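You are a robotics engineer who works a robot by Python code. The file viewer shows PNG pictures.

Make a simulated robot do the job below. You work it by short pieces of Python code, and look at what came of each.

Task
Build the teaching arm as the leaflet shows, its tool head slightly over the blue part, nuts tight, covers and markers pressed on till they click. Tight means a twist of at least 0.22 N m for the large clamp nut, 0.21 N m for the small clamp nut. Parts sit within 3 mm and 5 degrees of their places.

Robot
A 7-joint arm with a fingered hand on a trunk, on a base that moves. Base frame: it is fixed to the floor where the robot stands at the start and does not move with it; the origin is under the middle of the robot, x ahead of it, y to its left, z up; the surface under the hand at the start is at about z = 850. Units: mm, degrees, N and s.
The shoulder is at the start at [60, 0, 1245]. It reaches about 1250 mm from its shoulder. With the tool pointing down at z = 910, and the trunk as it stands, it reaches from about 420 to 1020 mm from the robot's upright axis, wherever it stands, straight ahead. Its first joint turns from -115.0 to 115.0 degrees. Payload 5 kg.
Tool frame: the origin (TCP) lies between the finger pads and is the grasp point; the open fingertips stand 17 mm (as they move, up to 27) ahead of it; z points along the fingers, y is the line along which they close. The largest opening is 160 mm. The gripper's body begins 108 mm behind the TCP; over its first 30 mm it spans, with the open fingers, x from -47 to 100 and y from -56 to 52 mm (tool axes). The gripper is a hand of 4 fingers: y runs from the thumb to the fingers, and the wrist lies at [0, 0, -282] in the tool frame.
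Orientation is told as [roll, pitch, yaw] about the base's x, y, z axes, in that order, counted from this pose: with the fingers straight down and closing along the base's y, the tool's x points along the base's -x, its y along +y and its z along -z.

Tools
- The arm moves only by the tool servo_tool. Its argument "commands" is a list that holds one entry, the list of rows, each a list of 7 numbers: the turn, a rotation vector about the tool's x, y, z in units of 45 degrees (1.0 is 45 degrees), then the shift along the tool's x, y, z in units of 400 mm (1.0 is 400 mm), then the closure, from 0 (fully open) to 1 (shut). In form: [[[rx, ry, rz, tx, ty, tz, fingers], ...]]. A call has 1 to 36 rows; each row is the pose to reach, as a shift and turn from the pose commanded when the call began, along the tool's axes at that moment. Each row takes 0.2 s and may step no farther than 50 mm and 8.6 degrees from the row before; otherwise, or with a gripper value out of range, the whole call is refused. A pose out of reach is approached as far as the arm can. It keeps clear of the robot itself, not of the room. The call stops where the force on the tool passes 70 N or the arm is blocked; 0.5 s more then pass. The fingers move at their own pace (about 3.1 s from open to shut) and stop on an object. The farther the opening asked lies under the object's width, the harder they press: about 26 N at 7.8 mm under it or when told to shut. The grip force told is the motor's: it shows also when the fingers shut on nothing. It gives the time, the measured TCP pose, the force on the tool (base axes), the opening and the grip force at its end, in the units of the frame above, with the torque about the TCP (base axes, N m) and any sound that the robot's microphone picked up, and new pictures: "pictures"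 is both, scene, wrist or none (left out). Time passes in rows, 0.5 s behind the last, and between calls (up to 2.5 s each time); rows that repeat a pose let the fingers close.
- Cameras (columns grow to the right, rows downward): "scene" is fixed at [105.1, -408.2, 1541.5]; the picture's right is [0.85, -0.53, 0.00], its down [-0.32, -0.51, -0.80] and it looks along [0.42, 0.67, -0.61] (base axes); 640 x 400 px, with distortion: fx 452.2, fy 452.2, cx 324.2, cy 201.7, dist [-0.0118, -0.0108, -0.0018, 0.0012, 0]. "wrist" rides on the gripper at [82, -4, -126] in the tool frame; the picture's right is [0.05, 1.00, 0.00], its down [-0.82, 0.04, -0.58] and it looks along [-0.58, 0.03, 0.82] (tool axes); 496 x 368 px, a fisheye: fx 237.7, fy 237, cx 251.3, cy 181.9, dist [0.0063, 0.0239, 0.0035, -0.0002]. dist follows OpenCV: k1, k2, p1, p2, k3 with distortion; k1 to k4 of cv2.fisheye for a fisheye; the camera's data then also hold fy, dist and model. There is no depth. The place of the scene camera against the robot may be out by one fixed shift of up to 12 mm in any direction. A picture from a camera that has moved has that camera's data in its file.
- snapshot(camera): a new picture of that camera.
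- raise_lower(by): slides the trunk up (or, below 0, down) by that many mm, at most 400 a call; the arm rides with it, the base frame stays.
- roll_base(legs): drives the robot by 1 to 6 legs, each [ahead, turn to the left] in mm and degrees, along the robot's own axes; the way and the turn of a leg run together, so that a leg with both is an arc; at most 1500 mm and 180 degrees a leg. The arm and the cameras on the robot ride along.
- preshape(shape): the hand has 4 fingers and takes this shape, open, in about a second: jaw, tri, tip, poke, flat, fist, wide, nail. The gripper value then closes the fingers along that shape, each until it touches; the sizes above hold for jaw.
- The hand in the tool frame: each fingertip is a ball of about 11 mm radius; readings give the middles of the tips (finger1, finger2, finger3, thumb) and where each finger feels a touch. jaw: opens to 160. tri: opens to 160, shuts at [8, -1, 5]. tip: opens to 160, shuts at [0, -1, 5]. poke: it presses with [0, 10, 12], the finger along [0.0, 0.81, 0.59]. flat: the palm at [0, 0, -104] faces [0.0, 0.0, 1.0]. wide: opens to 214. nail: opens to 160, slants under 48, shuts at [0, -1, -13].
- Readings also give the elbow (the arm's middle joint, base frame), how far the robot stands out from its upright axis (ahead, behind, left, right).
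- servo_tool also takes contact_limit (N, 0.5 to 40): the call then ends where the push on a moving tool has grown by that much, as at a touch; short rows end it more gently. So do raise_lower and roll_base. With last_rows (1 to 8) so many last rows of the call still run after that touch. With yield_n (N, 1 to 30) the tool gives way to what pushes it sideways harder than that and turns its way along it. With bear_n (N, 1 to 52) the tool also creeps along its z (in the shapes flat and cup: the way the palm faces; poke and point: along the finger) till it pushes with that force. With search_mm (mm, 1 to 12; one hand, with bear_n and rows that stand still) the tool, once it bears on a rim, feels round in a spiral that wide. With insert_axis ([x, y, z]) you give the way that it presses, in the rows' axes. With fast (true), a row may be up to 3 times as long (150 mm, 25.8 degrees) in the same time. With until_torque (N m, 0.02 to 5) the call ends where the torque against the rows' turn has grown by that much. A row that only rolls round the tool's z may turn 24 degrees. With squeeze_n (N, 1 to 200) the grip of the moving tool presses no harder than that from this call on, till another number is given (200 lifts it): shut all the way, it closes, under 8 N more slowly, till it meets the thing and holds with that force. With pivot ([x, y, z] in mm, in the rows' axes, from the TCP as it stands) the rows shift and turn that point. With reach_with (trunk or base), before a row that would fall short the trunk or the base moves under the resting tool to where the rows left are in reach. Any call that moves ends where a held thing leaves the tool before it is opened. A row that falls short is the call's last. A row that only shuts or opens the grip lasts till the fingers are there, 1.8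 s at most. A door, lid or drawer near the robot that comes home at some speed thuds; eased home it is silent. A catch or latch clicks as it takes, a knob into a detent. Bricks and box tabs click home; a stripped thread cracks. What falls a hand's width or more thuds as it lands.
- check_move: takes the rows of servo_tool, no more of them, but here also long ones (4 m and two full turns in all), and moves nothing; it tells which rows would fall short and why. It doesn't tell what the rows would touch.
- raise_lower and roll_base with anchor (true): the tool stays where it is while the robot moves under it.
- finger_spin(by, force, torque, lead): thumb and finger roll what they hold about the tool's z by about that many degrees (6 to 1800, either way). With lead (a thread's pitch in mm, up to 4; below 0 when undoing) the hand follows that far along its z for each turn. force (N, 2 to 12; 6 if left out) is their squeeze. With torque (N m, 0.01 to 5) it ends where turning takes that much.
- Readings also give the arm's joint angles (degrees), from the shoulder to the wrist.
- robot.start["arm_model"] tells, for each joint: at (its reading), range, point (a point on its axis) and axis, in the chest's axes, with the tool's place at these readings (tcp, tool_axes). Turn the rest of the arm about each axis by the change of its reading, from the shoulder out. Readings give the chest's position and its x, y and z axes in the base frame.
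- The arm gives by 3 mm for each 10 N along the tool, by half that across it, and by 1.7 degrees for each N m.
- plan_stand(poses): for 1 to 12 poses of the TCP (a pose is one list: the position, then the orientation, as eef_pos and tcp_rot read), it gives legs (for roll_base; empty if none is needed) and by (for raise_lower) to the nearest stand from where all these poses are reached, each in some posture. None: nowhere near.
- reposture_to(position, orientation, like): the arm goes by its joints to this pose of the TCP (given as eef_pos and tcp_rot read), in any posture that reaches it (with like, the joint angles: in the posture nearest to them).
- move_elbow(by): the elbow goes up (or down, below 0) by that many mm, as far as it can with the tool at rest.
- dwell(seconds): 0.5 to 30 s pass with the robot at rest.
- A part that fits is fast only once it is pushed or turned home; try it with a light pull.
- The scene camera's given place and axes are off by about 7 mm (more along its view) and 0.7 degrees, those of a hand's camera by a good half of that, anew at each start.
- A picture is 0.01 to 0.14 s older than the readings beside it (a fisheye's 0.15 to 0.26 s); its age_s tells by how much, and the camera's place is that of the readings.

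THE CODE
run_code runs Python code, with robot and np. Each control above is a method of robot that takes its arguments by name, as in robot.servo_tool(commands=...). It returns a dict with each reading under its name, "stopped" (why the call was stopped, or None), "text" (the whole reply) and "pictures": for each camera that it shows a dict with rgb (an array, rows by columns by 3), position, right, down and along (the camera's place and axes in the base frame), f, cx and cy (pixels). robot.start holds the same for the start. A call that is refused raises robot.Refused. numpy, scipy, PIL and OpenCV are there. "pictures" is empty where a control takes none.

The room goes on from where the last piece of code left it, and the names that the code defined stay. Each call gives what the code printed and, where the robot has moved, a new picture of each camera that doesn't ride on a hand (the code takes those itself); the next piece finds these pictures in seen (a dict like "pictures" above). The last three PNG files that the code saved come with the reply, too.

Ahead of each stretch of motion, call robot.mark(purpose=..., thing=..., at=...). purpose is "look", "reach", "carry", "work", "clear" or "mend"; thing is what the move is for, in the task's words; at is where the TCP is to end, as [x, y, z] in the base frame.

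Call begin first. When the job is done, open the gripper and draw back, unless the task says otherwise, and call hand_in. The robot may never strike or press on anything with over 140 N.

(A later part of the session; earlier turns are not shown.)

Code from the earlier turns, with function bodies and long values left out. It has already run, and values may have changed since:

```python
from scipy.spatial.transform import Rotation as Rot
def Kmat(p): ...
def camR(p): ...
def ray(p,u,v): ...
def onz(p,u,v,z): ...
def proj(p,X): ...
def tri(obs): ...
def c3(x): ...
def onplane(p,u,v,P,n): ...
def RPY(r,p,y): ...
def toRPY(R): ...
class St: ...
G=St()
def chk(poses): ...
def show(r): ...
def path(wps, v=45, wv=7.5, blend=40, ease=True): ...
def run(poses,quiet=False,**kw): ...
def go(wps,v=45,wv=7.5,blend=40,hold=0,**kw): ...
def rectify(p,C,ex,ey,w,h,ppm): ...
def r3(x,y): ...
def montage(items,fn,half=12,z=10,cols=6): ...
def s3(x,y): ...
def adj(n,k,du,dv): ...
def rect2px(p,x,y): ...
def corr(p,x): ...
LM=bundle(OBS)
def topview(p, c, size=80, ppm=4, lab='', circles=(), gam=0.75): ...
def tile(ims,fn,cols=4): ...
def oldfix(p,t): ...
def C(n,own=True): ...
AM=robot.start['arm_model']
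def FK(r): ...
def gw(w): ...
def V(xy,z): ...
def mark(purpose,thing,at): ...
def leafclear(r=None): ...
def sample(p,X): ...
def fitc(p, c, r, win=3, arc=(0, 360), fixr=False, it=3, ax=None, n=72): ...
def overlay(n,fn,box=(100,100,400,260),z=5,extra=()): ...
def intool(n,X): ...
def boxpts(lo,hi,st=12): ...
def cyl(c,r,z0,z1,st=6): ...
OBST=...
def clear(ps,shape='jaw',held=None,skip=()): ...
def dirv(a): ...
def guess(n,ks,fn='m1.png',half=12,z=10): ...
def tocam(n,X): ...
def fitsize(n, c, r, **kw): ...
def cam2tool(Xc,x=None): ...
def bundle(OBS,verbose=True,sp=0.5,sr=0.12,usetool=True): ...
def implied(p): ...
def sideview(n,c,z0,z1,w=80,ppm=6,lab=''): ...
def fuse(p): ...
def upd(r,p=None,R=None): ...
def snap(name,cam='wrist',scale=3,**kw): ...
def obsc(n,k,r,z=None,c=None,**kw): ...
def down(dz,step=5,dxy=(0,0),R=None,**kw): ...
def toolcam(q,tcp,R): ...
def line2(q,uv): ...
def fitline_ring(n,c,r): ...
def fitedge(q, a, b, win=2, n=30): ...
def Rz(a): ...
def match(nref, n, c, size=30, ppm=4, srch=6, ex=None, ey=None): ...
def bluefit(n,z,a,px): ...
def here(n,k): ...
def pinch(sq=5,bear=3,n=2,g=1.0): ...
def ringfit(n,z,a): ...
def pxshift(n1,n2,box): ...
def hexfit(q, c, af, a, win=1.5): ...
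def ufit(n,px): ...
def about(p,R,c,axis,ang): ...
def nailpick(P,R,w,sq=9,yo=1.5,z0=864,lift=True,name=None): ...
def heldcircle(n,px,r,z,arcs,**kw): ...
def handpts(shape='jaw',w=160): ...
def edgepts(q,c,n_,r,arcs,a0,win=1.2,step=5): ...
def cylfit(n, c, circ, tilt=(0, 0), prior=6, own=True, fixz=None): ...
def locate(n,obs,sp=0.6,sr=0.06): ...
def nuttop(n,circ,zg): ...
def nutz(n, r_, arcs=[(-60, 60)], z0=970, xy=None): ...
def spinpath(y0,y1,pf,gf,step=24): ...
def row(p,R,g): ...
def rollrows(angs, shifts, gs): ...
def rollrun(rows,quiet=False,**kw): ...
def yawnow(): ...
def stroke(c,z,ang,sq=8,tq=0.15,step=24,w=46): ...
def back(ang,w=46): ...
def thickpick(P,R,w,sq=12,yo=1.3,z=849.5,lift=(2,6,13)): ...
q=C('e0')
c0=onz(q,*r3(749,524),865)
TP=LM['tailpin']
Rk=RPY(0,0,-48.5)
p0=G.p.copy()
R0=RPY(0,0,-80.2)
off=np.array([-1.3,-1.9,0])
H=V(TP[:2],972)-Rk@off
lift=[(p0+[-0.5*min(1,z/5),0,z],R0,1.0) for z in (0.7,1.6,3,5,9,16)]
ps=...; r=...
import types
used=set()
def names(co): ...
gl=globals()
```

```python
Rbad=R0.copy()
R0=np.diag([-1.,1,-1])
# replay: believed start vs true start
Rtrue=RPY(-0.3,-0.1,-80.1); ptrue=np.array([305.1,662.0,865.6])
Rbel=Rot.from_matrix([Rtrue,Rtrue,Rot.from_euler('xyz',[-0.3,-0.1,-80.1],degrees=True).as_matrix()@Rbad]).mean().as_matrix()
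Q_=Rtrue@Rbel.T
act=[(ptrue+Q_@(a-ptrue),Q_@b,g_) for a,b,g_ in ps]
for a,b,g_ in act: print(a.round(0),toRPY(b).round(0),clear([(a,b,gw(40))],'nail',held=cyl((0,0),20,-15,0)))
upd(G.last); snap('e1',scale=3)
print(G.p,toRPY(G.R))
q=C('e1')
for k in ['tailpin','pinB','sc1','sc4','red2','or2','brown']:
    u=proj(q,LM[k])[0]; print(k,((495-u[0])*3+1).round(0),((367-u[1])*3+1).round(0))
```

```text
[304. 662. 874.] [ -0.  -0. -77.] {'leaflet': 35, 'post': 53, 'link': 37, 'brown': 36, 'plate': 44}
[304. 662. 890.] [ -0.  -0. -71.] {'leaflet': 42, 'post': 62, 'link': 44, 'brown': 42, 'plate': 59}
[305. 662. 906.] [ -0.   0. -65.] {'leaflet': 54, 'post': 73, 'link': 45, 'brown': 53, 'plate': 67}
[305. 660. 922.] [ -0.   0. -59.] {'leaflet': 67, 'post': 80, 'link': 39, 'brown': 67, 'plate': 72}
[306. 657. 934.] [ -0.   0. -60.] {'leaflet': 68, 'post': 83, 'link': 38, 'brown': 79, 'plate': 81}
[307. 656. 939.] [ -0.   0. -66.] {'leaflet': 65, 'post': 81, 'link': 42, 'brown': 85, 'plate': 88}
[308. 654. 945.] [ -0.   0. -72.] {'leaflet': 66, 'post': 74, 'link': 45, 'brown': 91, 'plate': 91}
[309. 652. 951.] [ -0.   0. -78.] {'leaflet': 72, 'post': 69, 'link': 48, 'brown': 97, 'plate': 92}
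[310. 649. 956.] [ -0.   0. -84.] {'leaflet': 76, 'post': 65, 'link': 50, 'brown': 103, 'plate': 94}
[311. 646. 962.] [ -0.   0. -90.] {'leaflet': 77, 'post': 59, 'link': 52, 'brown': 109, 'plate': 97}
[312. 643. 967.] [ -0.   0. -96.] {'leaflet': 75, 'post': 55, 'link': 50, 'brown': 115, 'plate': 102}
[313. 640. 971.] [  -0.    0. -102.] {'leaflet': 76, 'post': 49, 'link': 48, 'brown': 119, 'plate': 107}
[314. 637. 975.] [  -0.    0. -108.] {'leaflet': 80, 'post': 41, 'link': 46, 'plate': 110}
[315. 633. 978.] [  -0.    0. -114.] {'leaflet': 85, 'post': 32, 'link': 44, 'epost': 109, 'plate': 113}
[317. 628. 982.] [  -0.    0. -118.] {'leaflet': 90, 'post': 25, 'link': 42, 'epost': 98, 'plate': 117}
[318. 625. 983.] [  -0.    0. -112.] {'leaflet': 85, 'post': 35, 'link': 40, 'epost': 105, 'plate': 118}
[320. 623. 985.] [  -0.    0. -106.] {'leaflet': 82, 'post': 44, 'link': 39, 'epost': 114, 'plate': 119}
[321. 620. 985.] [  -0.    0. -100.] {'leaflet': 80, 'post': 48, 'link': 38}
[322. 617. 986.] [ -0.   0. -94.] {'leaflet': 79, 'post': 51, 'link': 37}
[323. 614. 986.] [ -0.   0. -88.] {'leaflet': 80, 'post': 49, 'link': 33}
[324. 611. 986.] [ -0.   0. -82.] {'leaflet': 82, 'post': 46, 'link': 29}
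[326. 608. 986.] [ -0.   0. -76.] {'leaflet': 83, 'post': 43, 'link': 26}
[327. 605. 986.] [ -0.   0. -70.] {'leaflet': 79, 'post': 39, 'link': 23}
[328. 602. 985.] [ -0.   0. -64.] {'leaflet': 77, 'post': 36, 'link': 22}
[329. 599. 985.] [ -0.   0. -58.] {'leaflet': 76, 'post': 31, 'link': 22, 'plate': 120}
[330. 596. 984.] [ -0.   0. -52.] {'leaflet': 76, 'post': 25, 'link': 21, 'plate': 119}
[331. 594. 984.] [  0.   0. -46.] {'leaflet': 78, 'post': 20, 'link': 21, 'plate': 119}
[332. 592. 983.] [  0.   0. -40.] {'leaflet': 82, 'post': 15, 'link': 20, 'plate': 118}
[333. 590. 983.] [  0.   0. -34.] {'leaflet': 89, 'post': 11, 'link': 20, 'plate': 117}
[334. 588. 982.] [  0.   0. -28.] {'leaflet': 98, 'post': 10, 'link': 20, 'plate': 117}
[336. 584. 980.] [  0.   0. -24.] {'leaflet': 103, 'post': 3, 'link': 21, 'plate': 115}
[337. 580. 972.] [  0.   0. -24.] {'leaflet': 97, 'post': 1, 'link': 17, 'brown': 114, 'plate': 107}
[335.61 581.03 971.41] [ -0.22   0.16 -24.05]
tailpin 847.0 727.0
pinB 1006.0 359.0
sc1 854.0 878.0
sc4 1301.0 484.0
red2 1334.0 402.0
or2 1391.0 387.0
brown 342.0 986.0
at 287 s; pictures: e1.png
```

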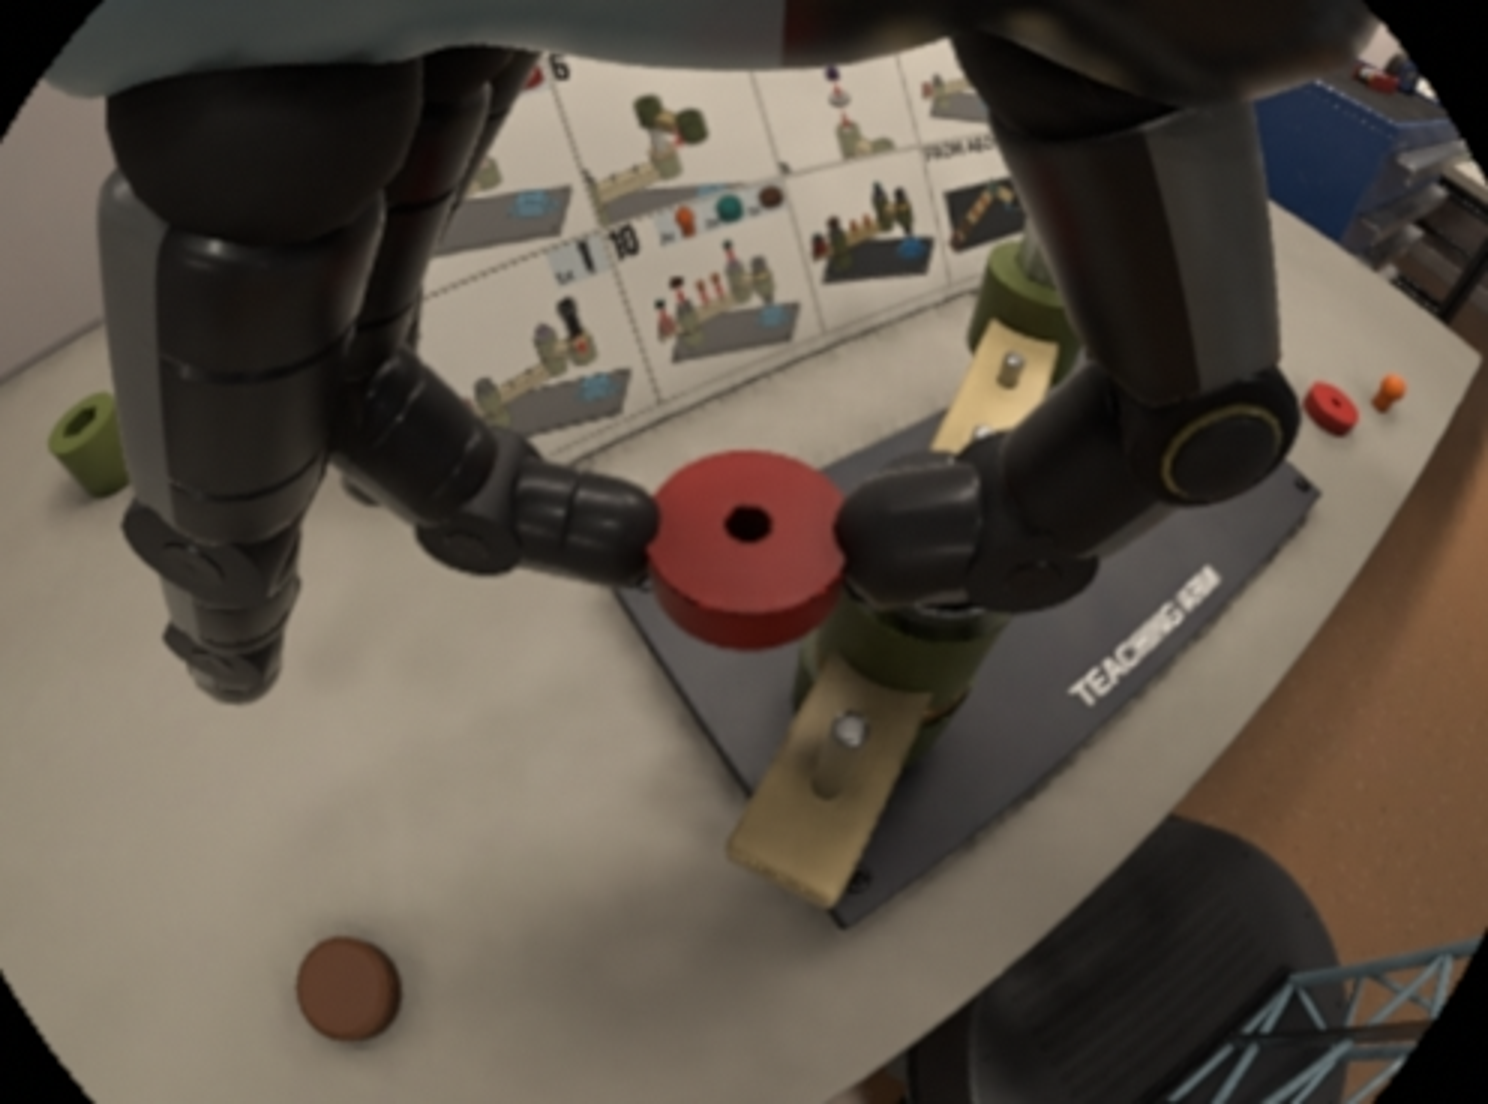

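```python
locate('e1',{'sc1':r3(858,880),'sc4':r3(1301,485),'red2':r3(1335,402),'or2':r3(1392,387),'tailpin':r3(850,729),'pinB':r3(1012,360)})
q=C('e1'); print(onz(q,*r3(850,729),963.4), onz(q,*r3(827,787),922),onz(q,*r3(1012,360),945.5))
mark('carry','red weight',V(TP[:2],921))
offR=np.array([-1.3,-1.9,0]); Hh=V(TP[:2],970)-Rk@offR
ps=path([(V((318,578),980),RPY(0,0,-36),1.),(Hh,Rk,1.)],v=14,wv=6,blend=20)
for a,b,g_ in ps: print(a.round(0),toRPY(b).round(0),clear([(a,b,gw(40))],'nail',held=cyl((0,0),20,-15,0)))
assert abs(toRPY(ps[-1][1])[2]+48.5)<1
r=run(ps+[ps[-1]]*2); snap('e2')
```

```text
DP [ 0.65  0.44  0.31 -0.01  0.03  0.01] {'sc1': np.float64(0.5), 'sc4': np.float64(0.5), 'red2': np.float64(0.1), 'or2': np.float64(0.3), 'tailpin': np.float64(0.4), 'pinB': np.float64(1.1)}
[300.04 572.63 963.4 ] [300.21 571.88 922.  ] [402.92 452.82 945.5 ]
[331. 580. 973.] [ -0.   0. -27.] {'leaflet': 97, 'post': 3, 'link': 13, 'brown': 116, 'plate': 109}
[324. 579. 977.] [ -0.   0. -32.] {'leaflet': 97, 'post': 6, 'link': 14, 'plate': 112}
[316. 578. 977.] [  0.   0. -37.] {'leaflet': 98, 'post': 12, 'link': 15, 'plate': 112}
[309. 576. 975.] [  0.   0. -43.] {'leaflet': 98, 'post': 16, 'link': 14, 'plate': 110}
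[303. 575. 971.] [  0.   0. -47.] {'leaflet': 100, 'post': 18, 'link': 10, 'plate': 106}
[300. 575. 970.] [  0.   0. -49.] {'leaflet': 100, 'post': 18, 'link': 8, 'plate': 105}
t 288.6 pos [301.9, 575.3, 970.3] rot [-0.1, 0.1, -48.2] F [-0.6, 0.0, -0.8] T [-0.01, -0.02, 0.01] w 31.4 gf 12.3 stop None
    mean force: [-0.09, 0.17, -1.3]
    fingertips: [[30.2, 108.1, -1.9], [-0.1, 24.9, -11.1], [-30.5, 93.6, 4.0], [-0.4, -29.7, -13.2]]
    touch: [-, [0.6, 17.0, -11.3], -, [0.3, -20.1, -14.3]]
    joint angles: [-45.1, 28.3, 7.6, 130.6, -9.3, 21.6, 23.2]
    joints allow a turn about the tool's z of: [210.0, -250.0]
at 289 s; pictures: scene, e2.png
```

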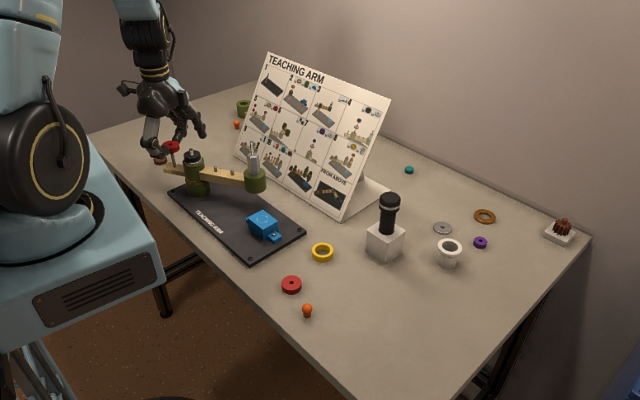

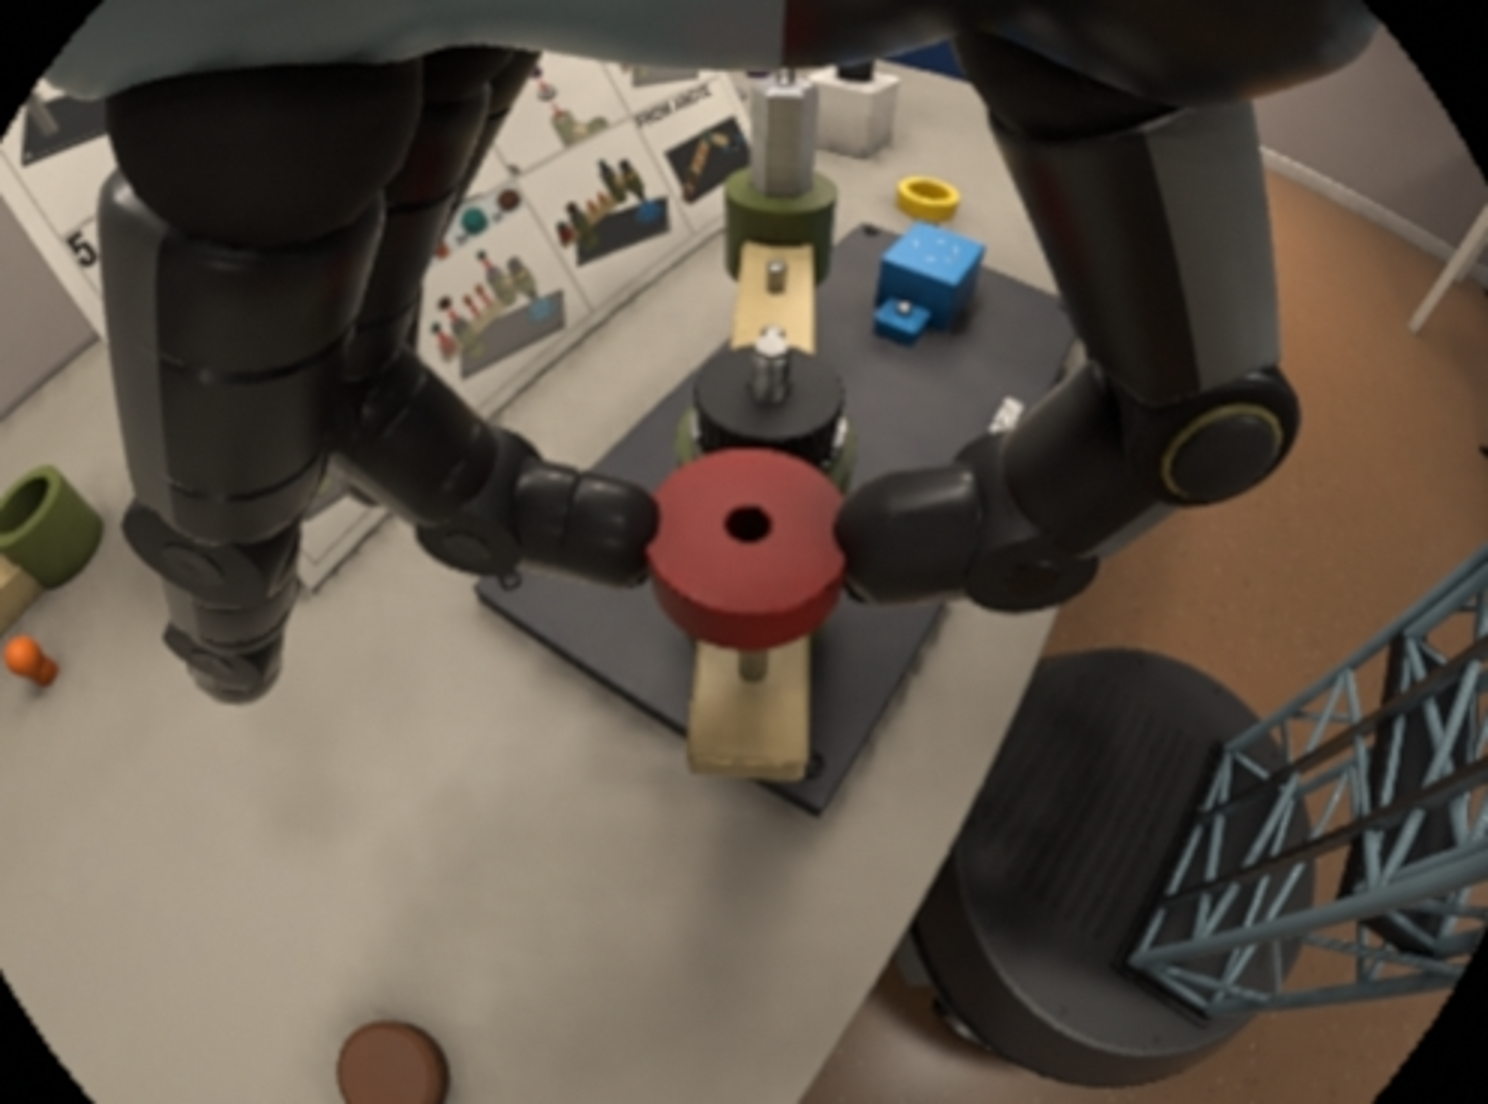

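```python
LM['tailpin']=np.array([300.0,572.5,963.4]); LM['pinB']=np.array([403.0,452.8,945.5])
locate('e2',{'sc1':r3(813,766),'sc2':r3(509,580),'sc3':r3(871,231),'pin1':r3(904,307),'post':r3(772,345),'or1':r3(22,655),'pinB':r3(776,267)})
q=C('e2'); zt=G.mp[2]+14.6
c1=fitc(q,onz(q,*r3(748,524),zt),4.3,win=1.5); print(c1, fitc(q,c1[0],20,win=1.5,arc=[(-48-60,-48+60),(132-50,132+50)]))
print(intool('e2',c1[0]), c1[0][:2]-LM['tailpin'][:2], Rk.T@(c1[0]-LM['tailpin']))
print('pin base',onz(q,*r3(753,668),922))
overlay('e2','ov.png',box=(180,100,310,260),z=7,extra=[(LM['tailpin'],3.5),(V(LM['tailpin'][:2],922),3.5),(V(LM['tailpin'][:2],935),3.5),(LM['post'],5),(c1[0],4.3)])
```

```text
DP [ 0.54 -0.05  1.61 -0.04 -0.01  0.01] {'sc1': np.float64(0.9), 'sc2': np.float64(0.6), 'sc3': np.float64(0.3), 'pin1': np.float64(0.2), 'post': np.float64(0.4), 'or1': np.float64(0.4), 'pinB': np.float64(0.2)}
(array([302.83, 573.  , 984.99]), 4.34, 0.01) (array([302.88, 572.77, 984.99]), 19.83, 0.08)
[ -2.47  -0.4  -14.61] [2.83 0.5 ] [ -1.5    2.45 -21.59]
pin base [301.29 570.62 922.  ]
at 289 s; pictures: ov.png
```

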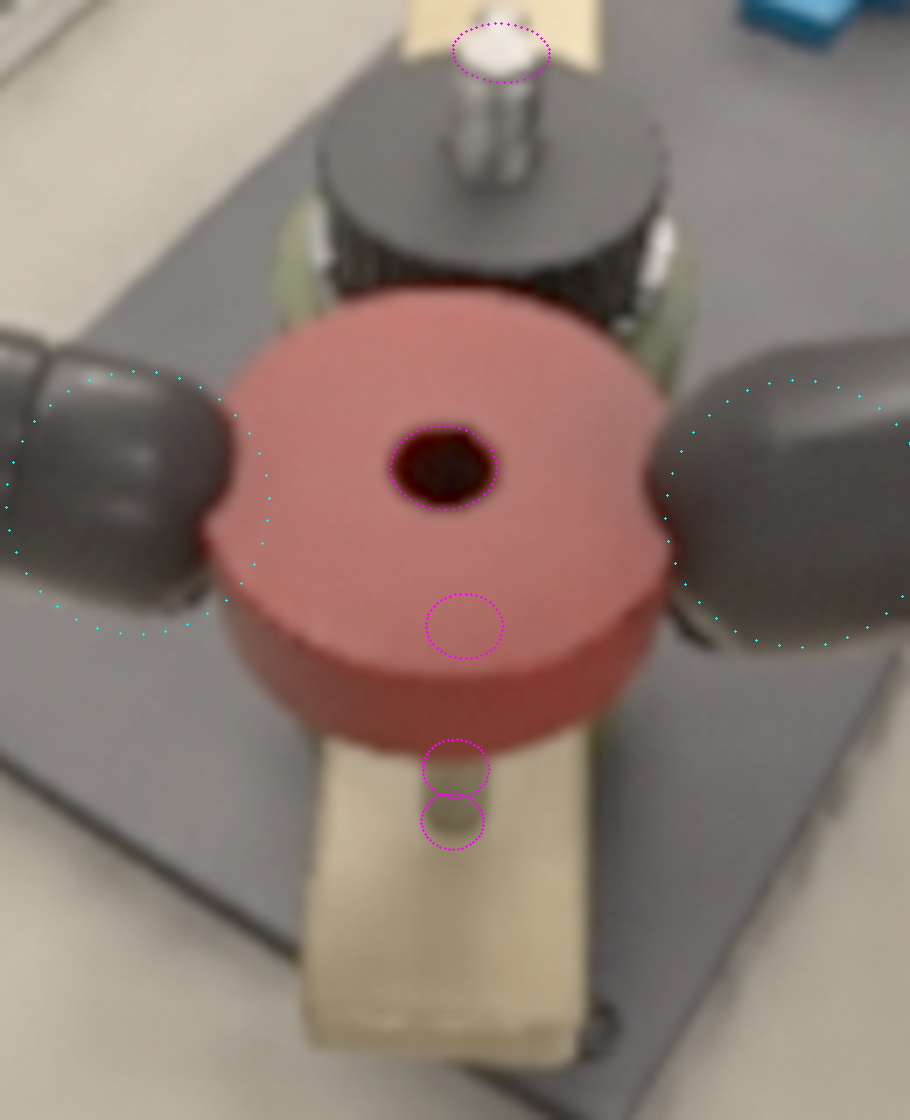

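```python
dd_=Rk@np.array([0.85,-2.45,0]); T1=G.p+dd_
rows=[(V(T1[:2],z),Rk,1.) for z in (969,967.5,966,964,962,960,957,953,948,943,938,933,929,926,924,922,920,918)]
r=run(rows,contact_limit=2.5); print(G.mp-T1); snap('e3')
```

```text
t 290.6 pos [300.4, 575.0, 961.6] rot [-0.2, 0.1, -48.6] F [0.5, -0.6, -0.1] T [0.0, 0.0, 0.01] w 31.4 gf 11.9 stop stopped in row 8: the force on the tool changed by as much as was asked; the commanded pose now lies on the row's line, as far along as the tool got
    fingertips: [[30.2, 108.1, -1.9], [-0.1, 24.9, -11.1], [-30.5, 93.6, 4.0], [-0.4, -29.7, -13.2]]
    touch: [-, [0.2, 17.2, -11.6], -, [0.5, -19.7, -13.3]]
    joint angles: [-45.8, 29.3, 7.0, 130.9, -9.4, 20.4, 24.0]
    joints allow a turn about the tool's z of: [210.0, -250.0]
    stopped in row 8: the force on the tool changed by as much as was asked; the commanded pose now lies on the row's line, as far along as the tool got
[ 0.55  0.15 -9.2 ]
at 291 s; pictures: scene, e3.png
```

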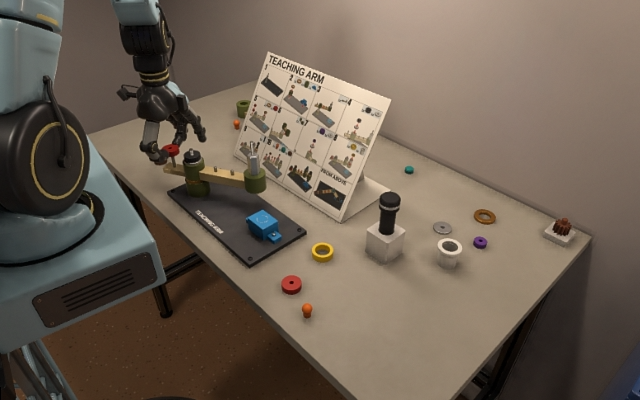

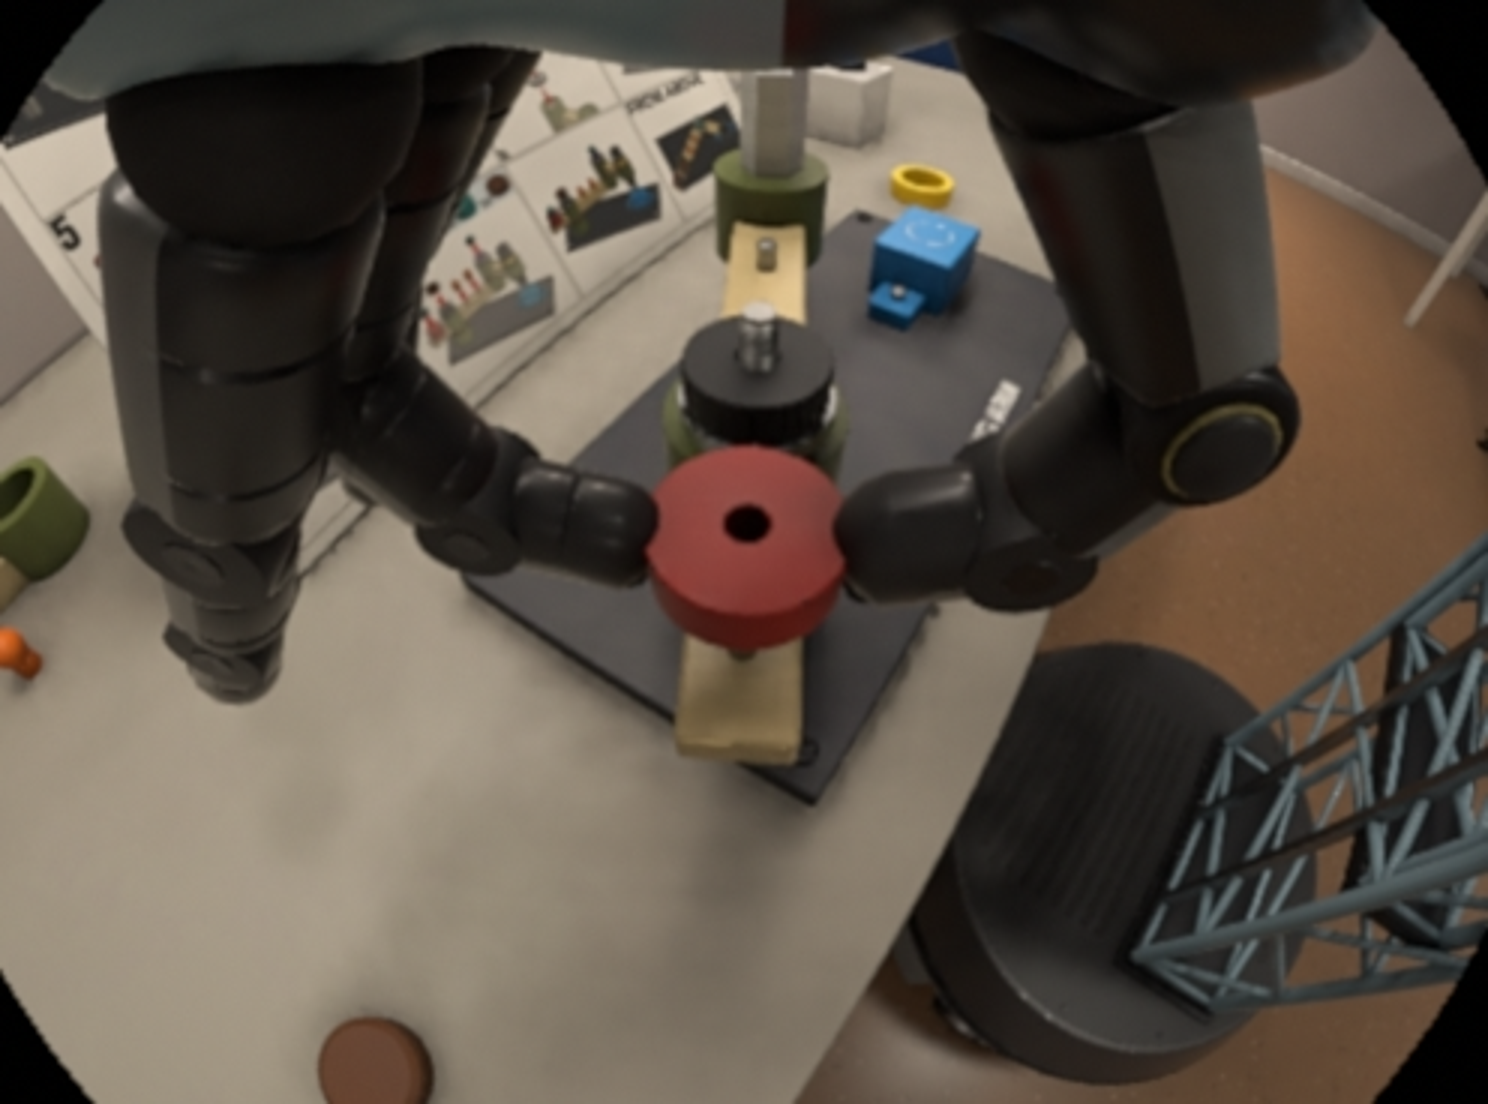

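```python
locate('e3',{'sc1':r3(806,753),'sc3':r3(864,216),'pin1':r3(898,292),'post':r3(758,312),'pinB':r3(766,245),'yellow':r3(922,180)})
q=C('e3'); zt=q['position'][2]-112.1
c1=fitc(q,onz(q,*r3(748,524),zt),4.3,win=1.5); print(c1, fitc(q,c1[0],20,win=1.5,arc=[(-48-60,-48+60),(132-50,132+50)]))
print(c1[0][:2]-LM['tailpin'][:2], Rk.T@(c1[0]-LM['tailpin']))
print(cylfit('e3',c1[0],[(0,19.8,[(-60,60),(130,230)]),(14,19.8,[(125,235)]),(0,4.3,[(0,360)])]))
overlay('e3','ov.png',box=(180,100,310,270),z=7,extra=[(LM['tailpin'],3.5),(V(LM['tailpin'][:2],923),3.5),(LM['post'],5),(c1[0],4.3),(V(LM['post'][:2],971.6),20)])
```

```text
DP [-0.05 -0.15  0.88 -0.02  0.02  0.01] {'sc1': np.float64(0.7), 'sc3': np.float64(0.4), 'pin1': np.float64(0.2), 'post': np.float64(0.7), 'pinB': np.float64(0.3), 'yellow': np.float64(0.5)}
(array([302.61, 569.23, 971.04]), 4.65, 0.08) (array([302.64, 568.96, 971.04]), 21.17, 0.12)
[ 2.61 -3.27] [-4.18 -0.21 -7.64]
(array([299.53, 572.36, 976.85]), array([ 0.  , -1.83]), array([-0.02,  0.02,  1.  ]), 0.32)
at 291 s; pictures: ov.png
```

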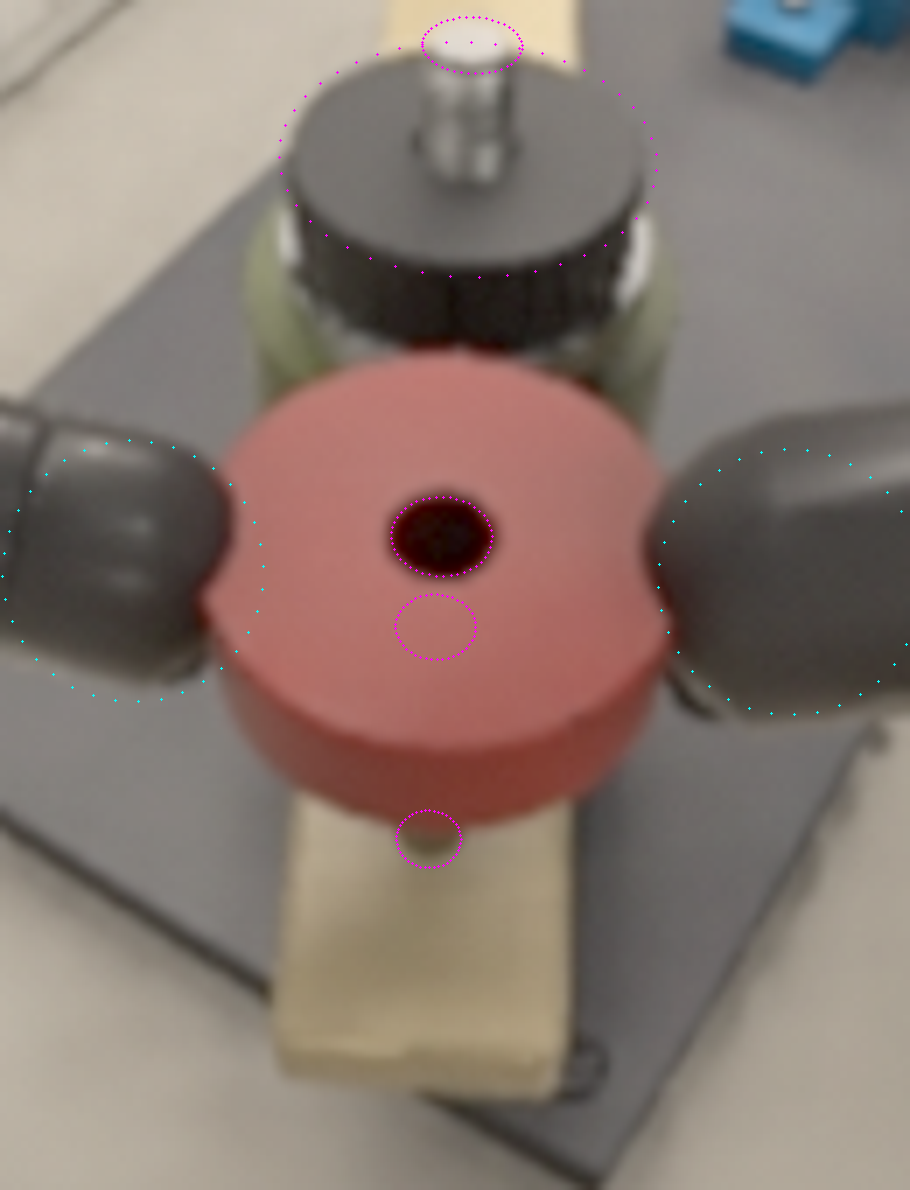

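```python
p0=G.p.copy(); dd_=Rk@np.array([-1.0,0.3,0])
r=run([(p0+dd_*t,Rk,1.) for t in (0.4,0.8,1,1,1,1)],bear_n=2); print(Rk.T@(G.mp-p0)); snap('e4')
```

```text
t 292.2 pos [300.9, 574.0, 957.0] rot [0.4, -0.1, -48.7] F [-0.4, -1.0, -0.6] T [0.0, -0.06, 0.02] w 31.5 gf 11.8 stop None
    mean force: [0.16, -0.27, -1.3]
    fingertips: [[30.2, 108.1, -1.9], [-0.1, 24.9, -11.1], [-30.5, 93.6, 4.0], [-0.4, -29.7, -13.2]]
    touch: [-, [-0.6, 17.1, -11.6], -, [-0.1, -19.6, -13.4]]
    joint angles: [-46.8, 29.5, 6.1, 131.2, -10.0, 19.3, 24.8]
    joints allow a turn about the tool's z of: [210.0, -250.0]
[-1.04  0.57  3.84]
at 292 s; pictures: scene, e4.png
```

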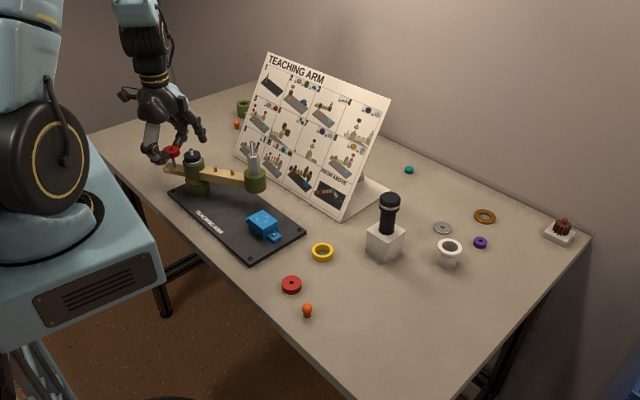

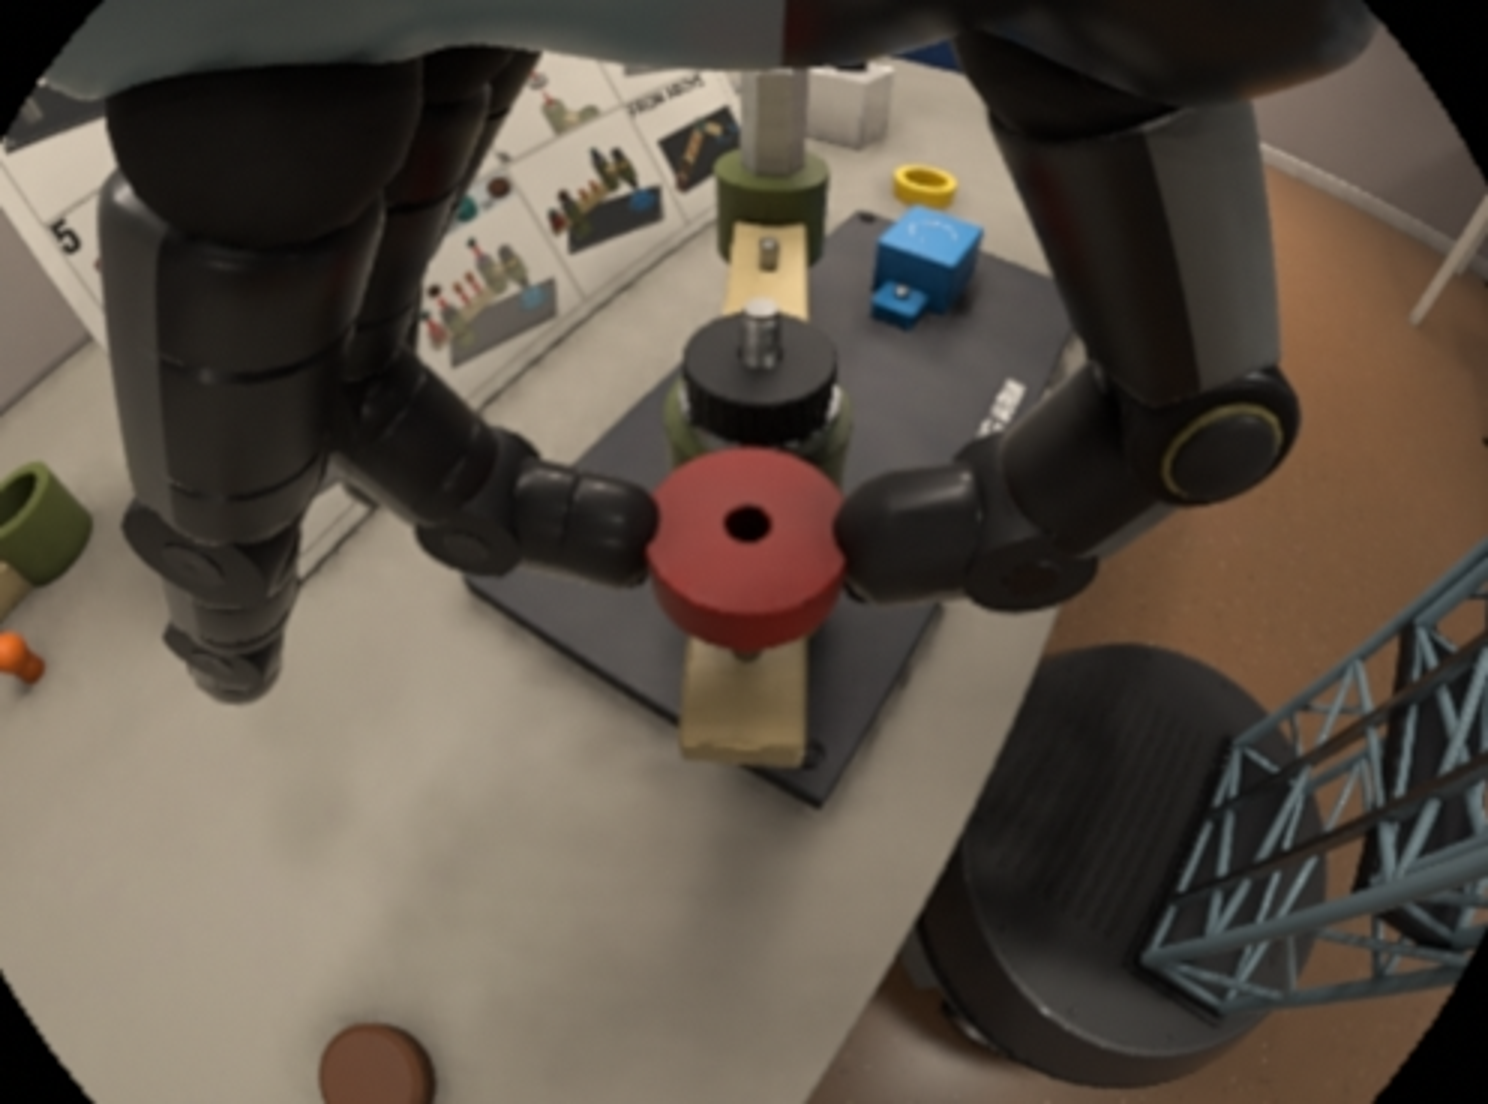

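```python
REDXY=G.mp[:2].copy(); print(REDXY)
r=down(G.p[2]-916,step=4,R=Rk,contact_limit=4); print(G.mp); snap('e5')
```

```text
[299.96 573.94]
t 295.1 pos [300.2, 573.1, 922.3] rot [-0.1, 0.1, -48.8] F [0.0, -0.6, -0.5] T [0.03, 0.03, 0.01] w 31.7 gf 11.7 stop stopped in row 11: the force on the tool changed by as much as was asked; the commanded pose now lies on the row's line, as far along as the tool got
    fingertips: [[30.2, 108.1, -1.9], [-0.6, 25.4, -13.0], [-30.5, 93.6, 4.0], [-0.9, -29.8, -15.0]]
    touch: [-, [0.2, 16.6, -13.3], -, [-0.8, -19.4, -15.1]]
    joint angles: [-47.1, 34.0, 5.4, 130.6, -10.4, 15.9, 24.8]
    joints allow a turn about the tool's z of: [220.0, -250.0]
    stopped in row 11: the force on the tool changed by as much as was asked; the commanded pose now lies on the row's line, as far along as the tool got
[299.81 573.35 922.11]
at 295 s; pictures: scene, e5.png
```

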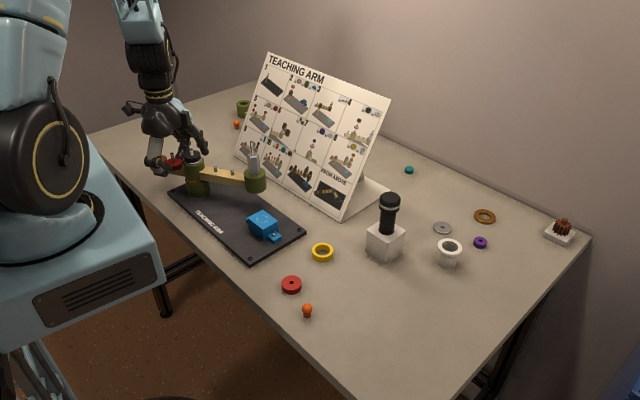

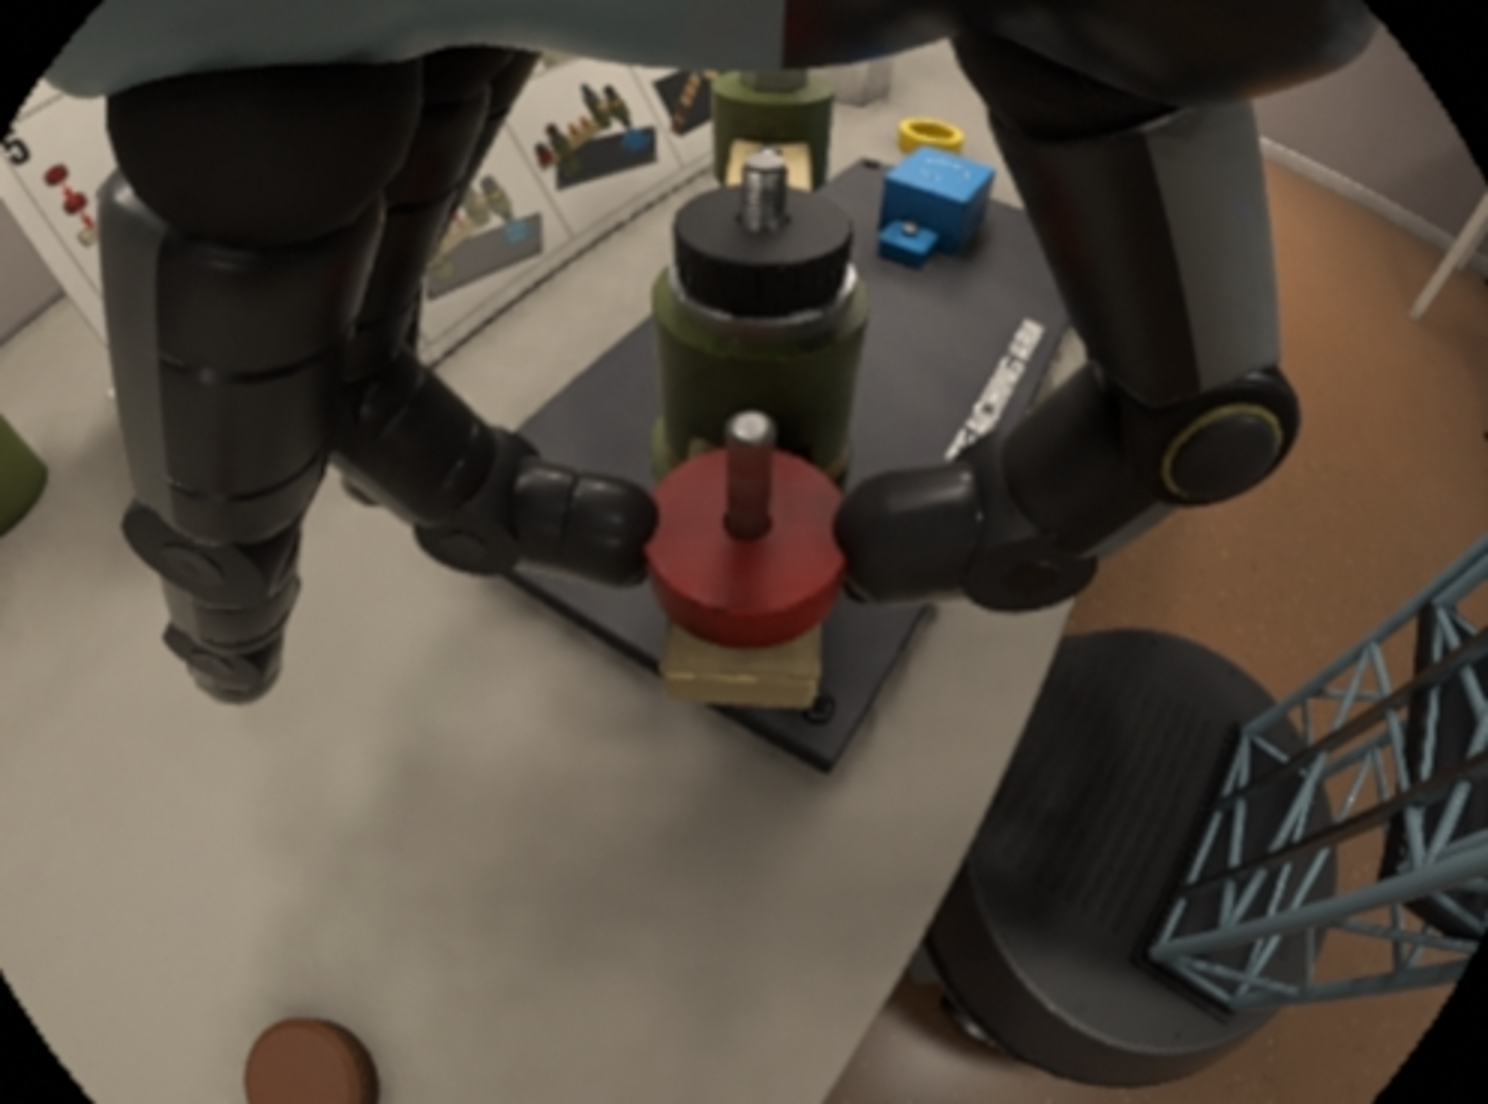

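```python
locate('e5',{'sc1':r3(818,711),'sc3':r3(871,164),'pin1':r3(909,229),'post':r3(765,160),'yellow':r3(931,131)})
q=C('e5'); print(cylfit('e5',onz(q,*r3(748,522),937.5),[(0,19.8,[(-60,-15),(15,60),(130,230)]),(14,19.8,[(125,235)])]))
print(onz(q,*r3(750,428),963.4), G.mp)
for n_,o_ in {'e1':(850,729),'e5':(750,428)}.items(): print(n_)
print(tri([(C('e1'),*r3(850,729)),(C('e5'),*r3(750,428))]))
LM.pop('red1',None)
OBST['reds']=cyl(LM['tailpin'][:2],20,922,937)
P2=LM['red2']; R2=RPY(0,0,-115); p0=G.p.copy()
def chk(ps):
    out=[]
    for i in range(0,len(ps),36):
        rr=robot.check_move(commands=[[row(*a) for a in ps[i:i+36]]]); out.append(rr['text'])
    print('\n'.join(out))
rel=[(p0,Rk,gw(54))]*2
ps=rel+path([(p0+[0,0,85],Rk,gw(54)),(V((312,470),1020),RPY(0,0,-62),gw(54)),(V((385,260),990),RPY(0,0,-98),gw(52)),(V(P2[:2],925),R2,gw(50)),(V(P2[:2],880),R2,gw(50))],v=45,wv=7,blend=50)
print(len(ps),clear(ps[3:],'nail')); chk(ps)
print(clear([(V(P2[:2],850),R2,gw(50))],'nail'))
```

```text
DP [-0.08  0.22  1.43 -0.04 -0.01 -0.  ] {'sc1': np.float64(0.4), 'sc3': np.float64(0.1), 'pin1': np.float64(0.4), 'post': np.float64(0.5), 'yellow': np.float64(0.2)}
(array([301.  , 570.86, 937.3 ]), array([-0.13, -1.26]), array([-0.01,  0.02,  1.  ]), 0.09)
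[300.12 571.87 963.4 ] [299.72 573.62 922.01]
e1
e5
(array([299.55, 572.82, 964.47]), [0.21632827709246324, 0.21632827709251948])
17 {'leaflet': 93, 'post': 11, 'tool': 47, 'blue': 73, 'link': 32, 'epost': 2, 'or2': 37, 'yellow': 26, 'red2': 6, 'plate': 47, 'reds': 51}
would fall short: row 13, 14, 15 (row 13: joint 4 at its end (1 is at the shoulder); short by 33.0 mm and 4.0 degrees; another posture of the arm reaches the last pose; with reach_with the robot looks for a place from which the rows are in reach)
fingertips at the last pose, as now bent (base frame): [[500.0, 121.0, 883.0], [412.0, 128.0, 894.0], [462.0, 72.0, 877.0], [362.0, 151.0, 896.0]]
{'tool': 48, 'blue': 68, 'or2': 23, 'yellow': 22, 'red2': 5, 'plate': 46}
at 295 s; pictures: scene
```

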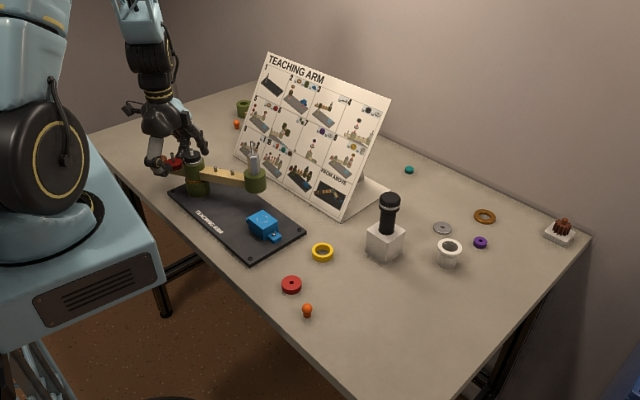

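```python
print(AM['range']); f_=FK(G.last); print([np.round(a,0) for a in f_[0]], G.last['joint angles'], G.last['chest position'], G.last.get('trunk travel'))
SH=f_[0][1]; WR=f_[0][5]; print(np.linalg.norm(WR-SH), np.linalg.norm(f_[0][3]-SH), np.linalg.norm(f_[0][3]-WR))
for j4 in (135,140,145,150):
    rr=dict(G.last); ja=list(rr['joint angles']); ja[3]=j4; rr['joint angles']=ja; f2=FK(rr); print(j4,np.linalg.norm(f2[0][5]-f2[0][1]))
def wd(p,R): return np.linalg.norm(p+R@np.array([0,0,-282.])-SH)
print([round(wd(a,b)) for a,b,_ in ps]); print(wd(V(P2[:2],850),R2))
print(G.last['text'])
```

```text
[[-112.0, 112.0], [-18.0, 155.0], [-147.0, 147.0], [2.0, 147.0], [-164.0, 164.0], [-115.0, 115.0], [-172.0, 172.0]]
[array([  36.,  175., 1146.]), array([  36.,  175., 1246.]), array([  87.,  240., 1370.]), array([ 228.,  424., 1635.]), array([ 267.,  495., 1505.]), array([ 300.,  574., 1204.]), array([ 300.,  574., 1134.])] [-47.1, 34.0, 5.4, 130.6, -10.4, 15.9, 24.8] [-24.2, 170.0, 1245.6] None
480.8347905818493 501.0727366764935 462.80705023624813
135 448.52366828026146
140 411.0340016374159
145 372.7995440770498
150 333.90598951391706
[480, 480, 479, 475, 451, 422, 400, 385, 372, 363, 359, 357, 353, 351, 355, 361, 363]
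371.4165488605505
t: 295.1
eef_pos: [300.2, 573.1, 922.3]
tcp_rot: [-0.1, 0.1, -48.8]
ft_force: [0.0, -0.6, -0.5]
ft_torque: [0.03, 0.03, 0.01]
grip_width: 31.7
grasp_force: 11.7
shape: nail
fingertips: [[30.2, 108.1, -1.9], [-0.6, 25.4, -13.0], [-30.5, 93.6, 4.0], [-0.9, -29.8, -15.0]]
touch: [-, [0.2, 16.6, -13.3], -, [-0.8, -19.4, -15.1]]
joint angles: [-47.1, 34.0, 5.4, 130.6, -10.4, 15.9, 24.8]
elbow: [226.2, 422.0, 1635.5]
joints allow a turn about the tool's z of: [220.0, -250.0]
trunk travel left (down, up): [-601.0, 389.0]
robot x, y, heading: [-23.3, 172.0, 4.6]
stands out: [465.0, 310.0, 483.0, 350.0]
chest position: [-24.2, 170.0, 1245.6]
chest axes: [[0.9968, 0.0798, -0.0001], [-0.0798, 0.9968, -0.0002], [0.0001, 0.0002, 1.0]]
stopped in row 11: the force on the tool changed by as much as was asked; the commanded pose now lies on the row's line, as far along as the tool got
at 295 s; pictures: none, as the robot has not moved
```

```python
mark('clear','red weight',V(G.p[:2],1022))
r=run([(G.p.copy(),Rk,gw(54))]); 
r=robot.raise_lower(by=100); upd(r); show(r); G.g=gw(54)
SH=FK(r)[0][1]; print(SH)
ps=path([(V((350,460),1062),RPY(0,0,-62),gw(54)),(V((425,290),1055),RPY(0,0,-92),gw(52)),(V((398,150),935),R2,gw(50)),(V(P2[:2],882),R2,gw(50))],v=45,wv=7,blend=50)
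print(len(ps),clear(ps,'nail'),[round(wd(a,b)) for a,b,_ in ps]); chk(ps)
```

```text
t 295.7 pos [300.5, 573.2, 922.5] rot [0.0, -0.3, -48.2] F [-0.6, 0.0, 1.2] T [0.02, -0.04, 0.0] w 33.3 gf 0.1 stop None
    fingertips: [[30.2, 108.1, -1.9], [-0.8, 27.2, -11.7], [-30.5, 93.6, 4.0], [0.3, -30.6, -14.0]]
    touch: [-, [-0.7, 16.1, -12.0], -, [0.2, -20.1, -14.0]]
    joint angles: [-47.9, 33.9, 4.7, 130.6, -10.8, 15.9, 25.1]
    joints allow a turn about the tool's z of: [220.0, -250.0]
t 297.5 pos [300.1, 572.4, 1021.9] rot [0.0, -0.3, -48.2] F [-0.6, -0.8, 0.4] T [-0.01, 0.0, 0.0] w 53.9 gf 0.0 stop None
    fingertips: [[30.4, 124.8, -14.8], [0.0, 38.2, -6.5], [-29.9, 119.9, -11.0], [-0.9, -39.0, -9.3]]
    joint angles: [-47.6, 33.9, 5.1, 130.6, -11.6, 15.9, 25.8]
[  35.7   173.69 1345.31]
14 {'leaflet': 85, 'post': 36, 'tool': 38, 'blue': 87, 'link': 55, 'epost': 9, 'or2': 39, 'yellow': 27, 'red2': 5, 'plate': 46, 'reds': 76} [468, 447, 430, 418, 409, 404, 403, 399, 390, 384, 382, 386, 393, 397]
every row is in reach
fingertips at the last pose, as now bent (base frame): [[512.0, 114.0, 896.0], [421.0, 123.0, 888.0], [482.0, 61.0, 892.0], [351.0, 156.0, 891.0]]
at 297 s; pictures: scene
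```

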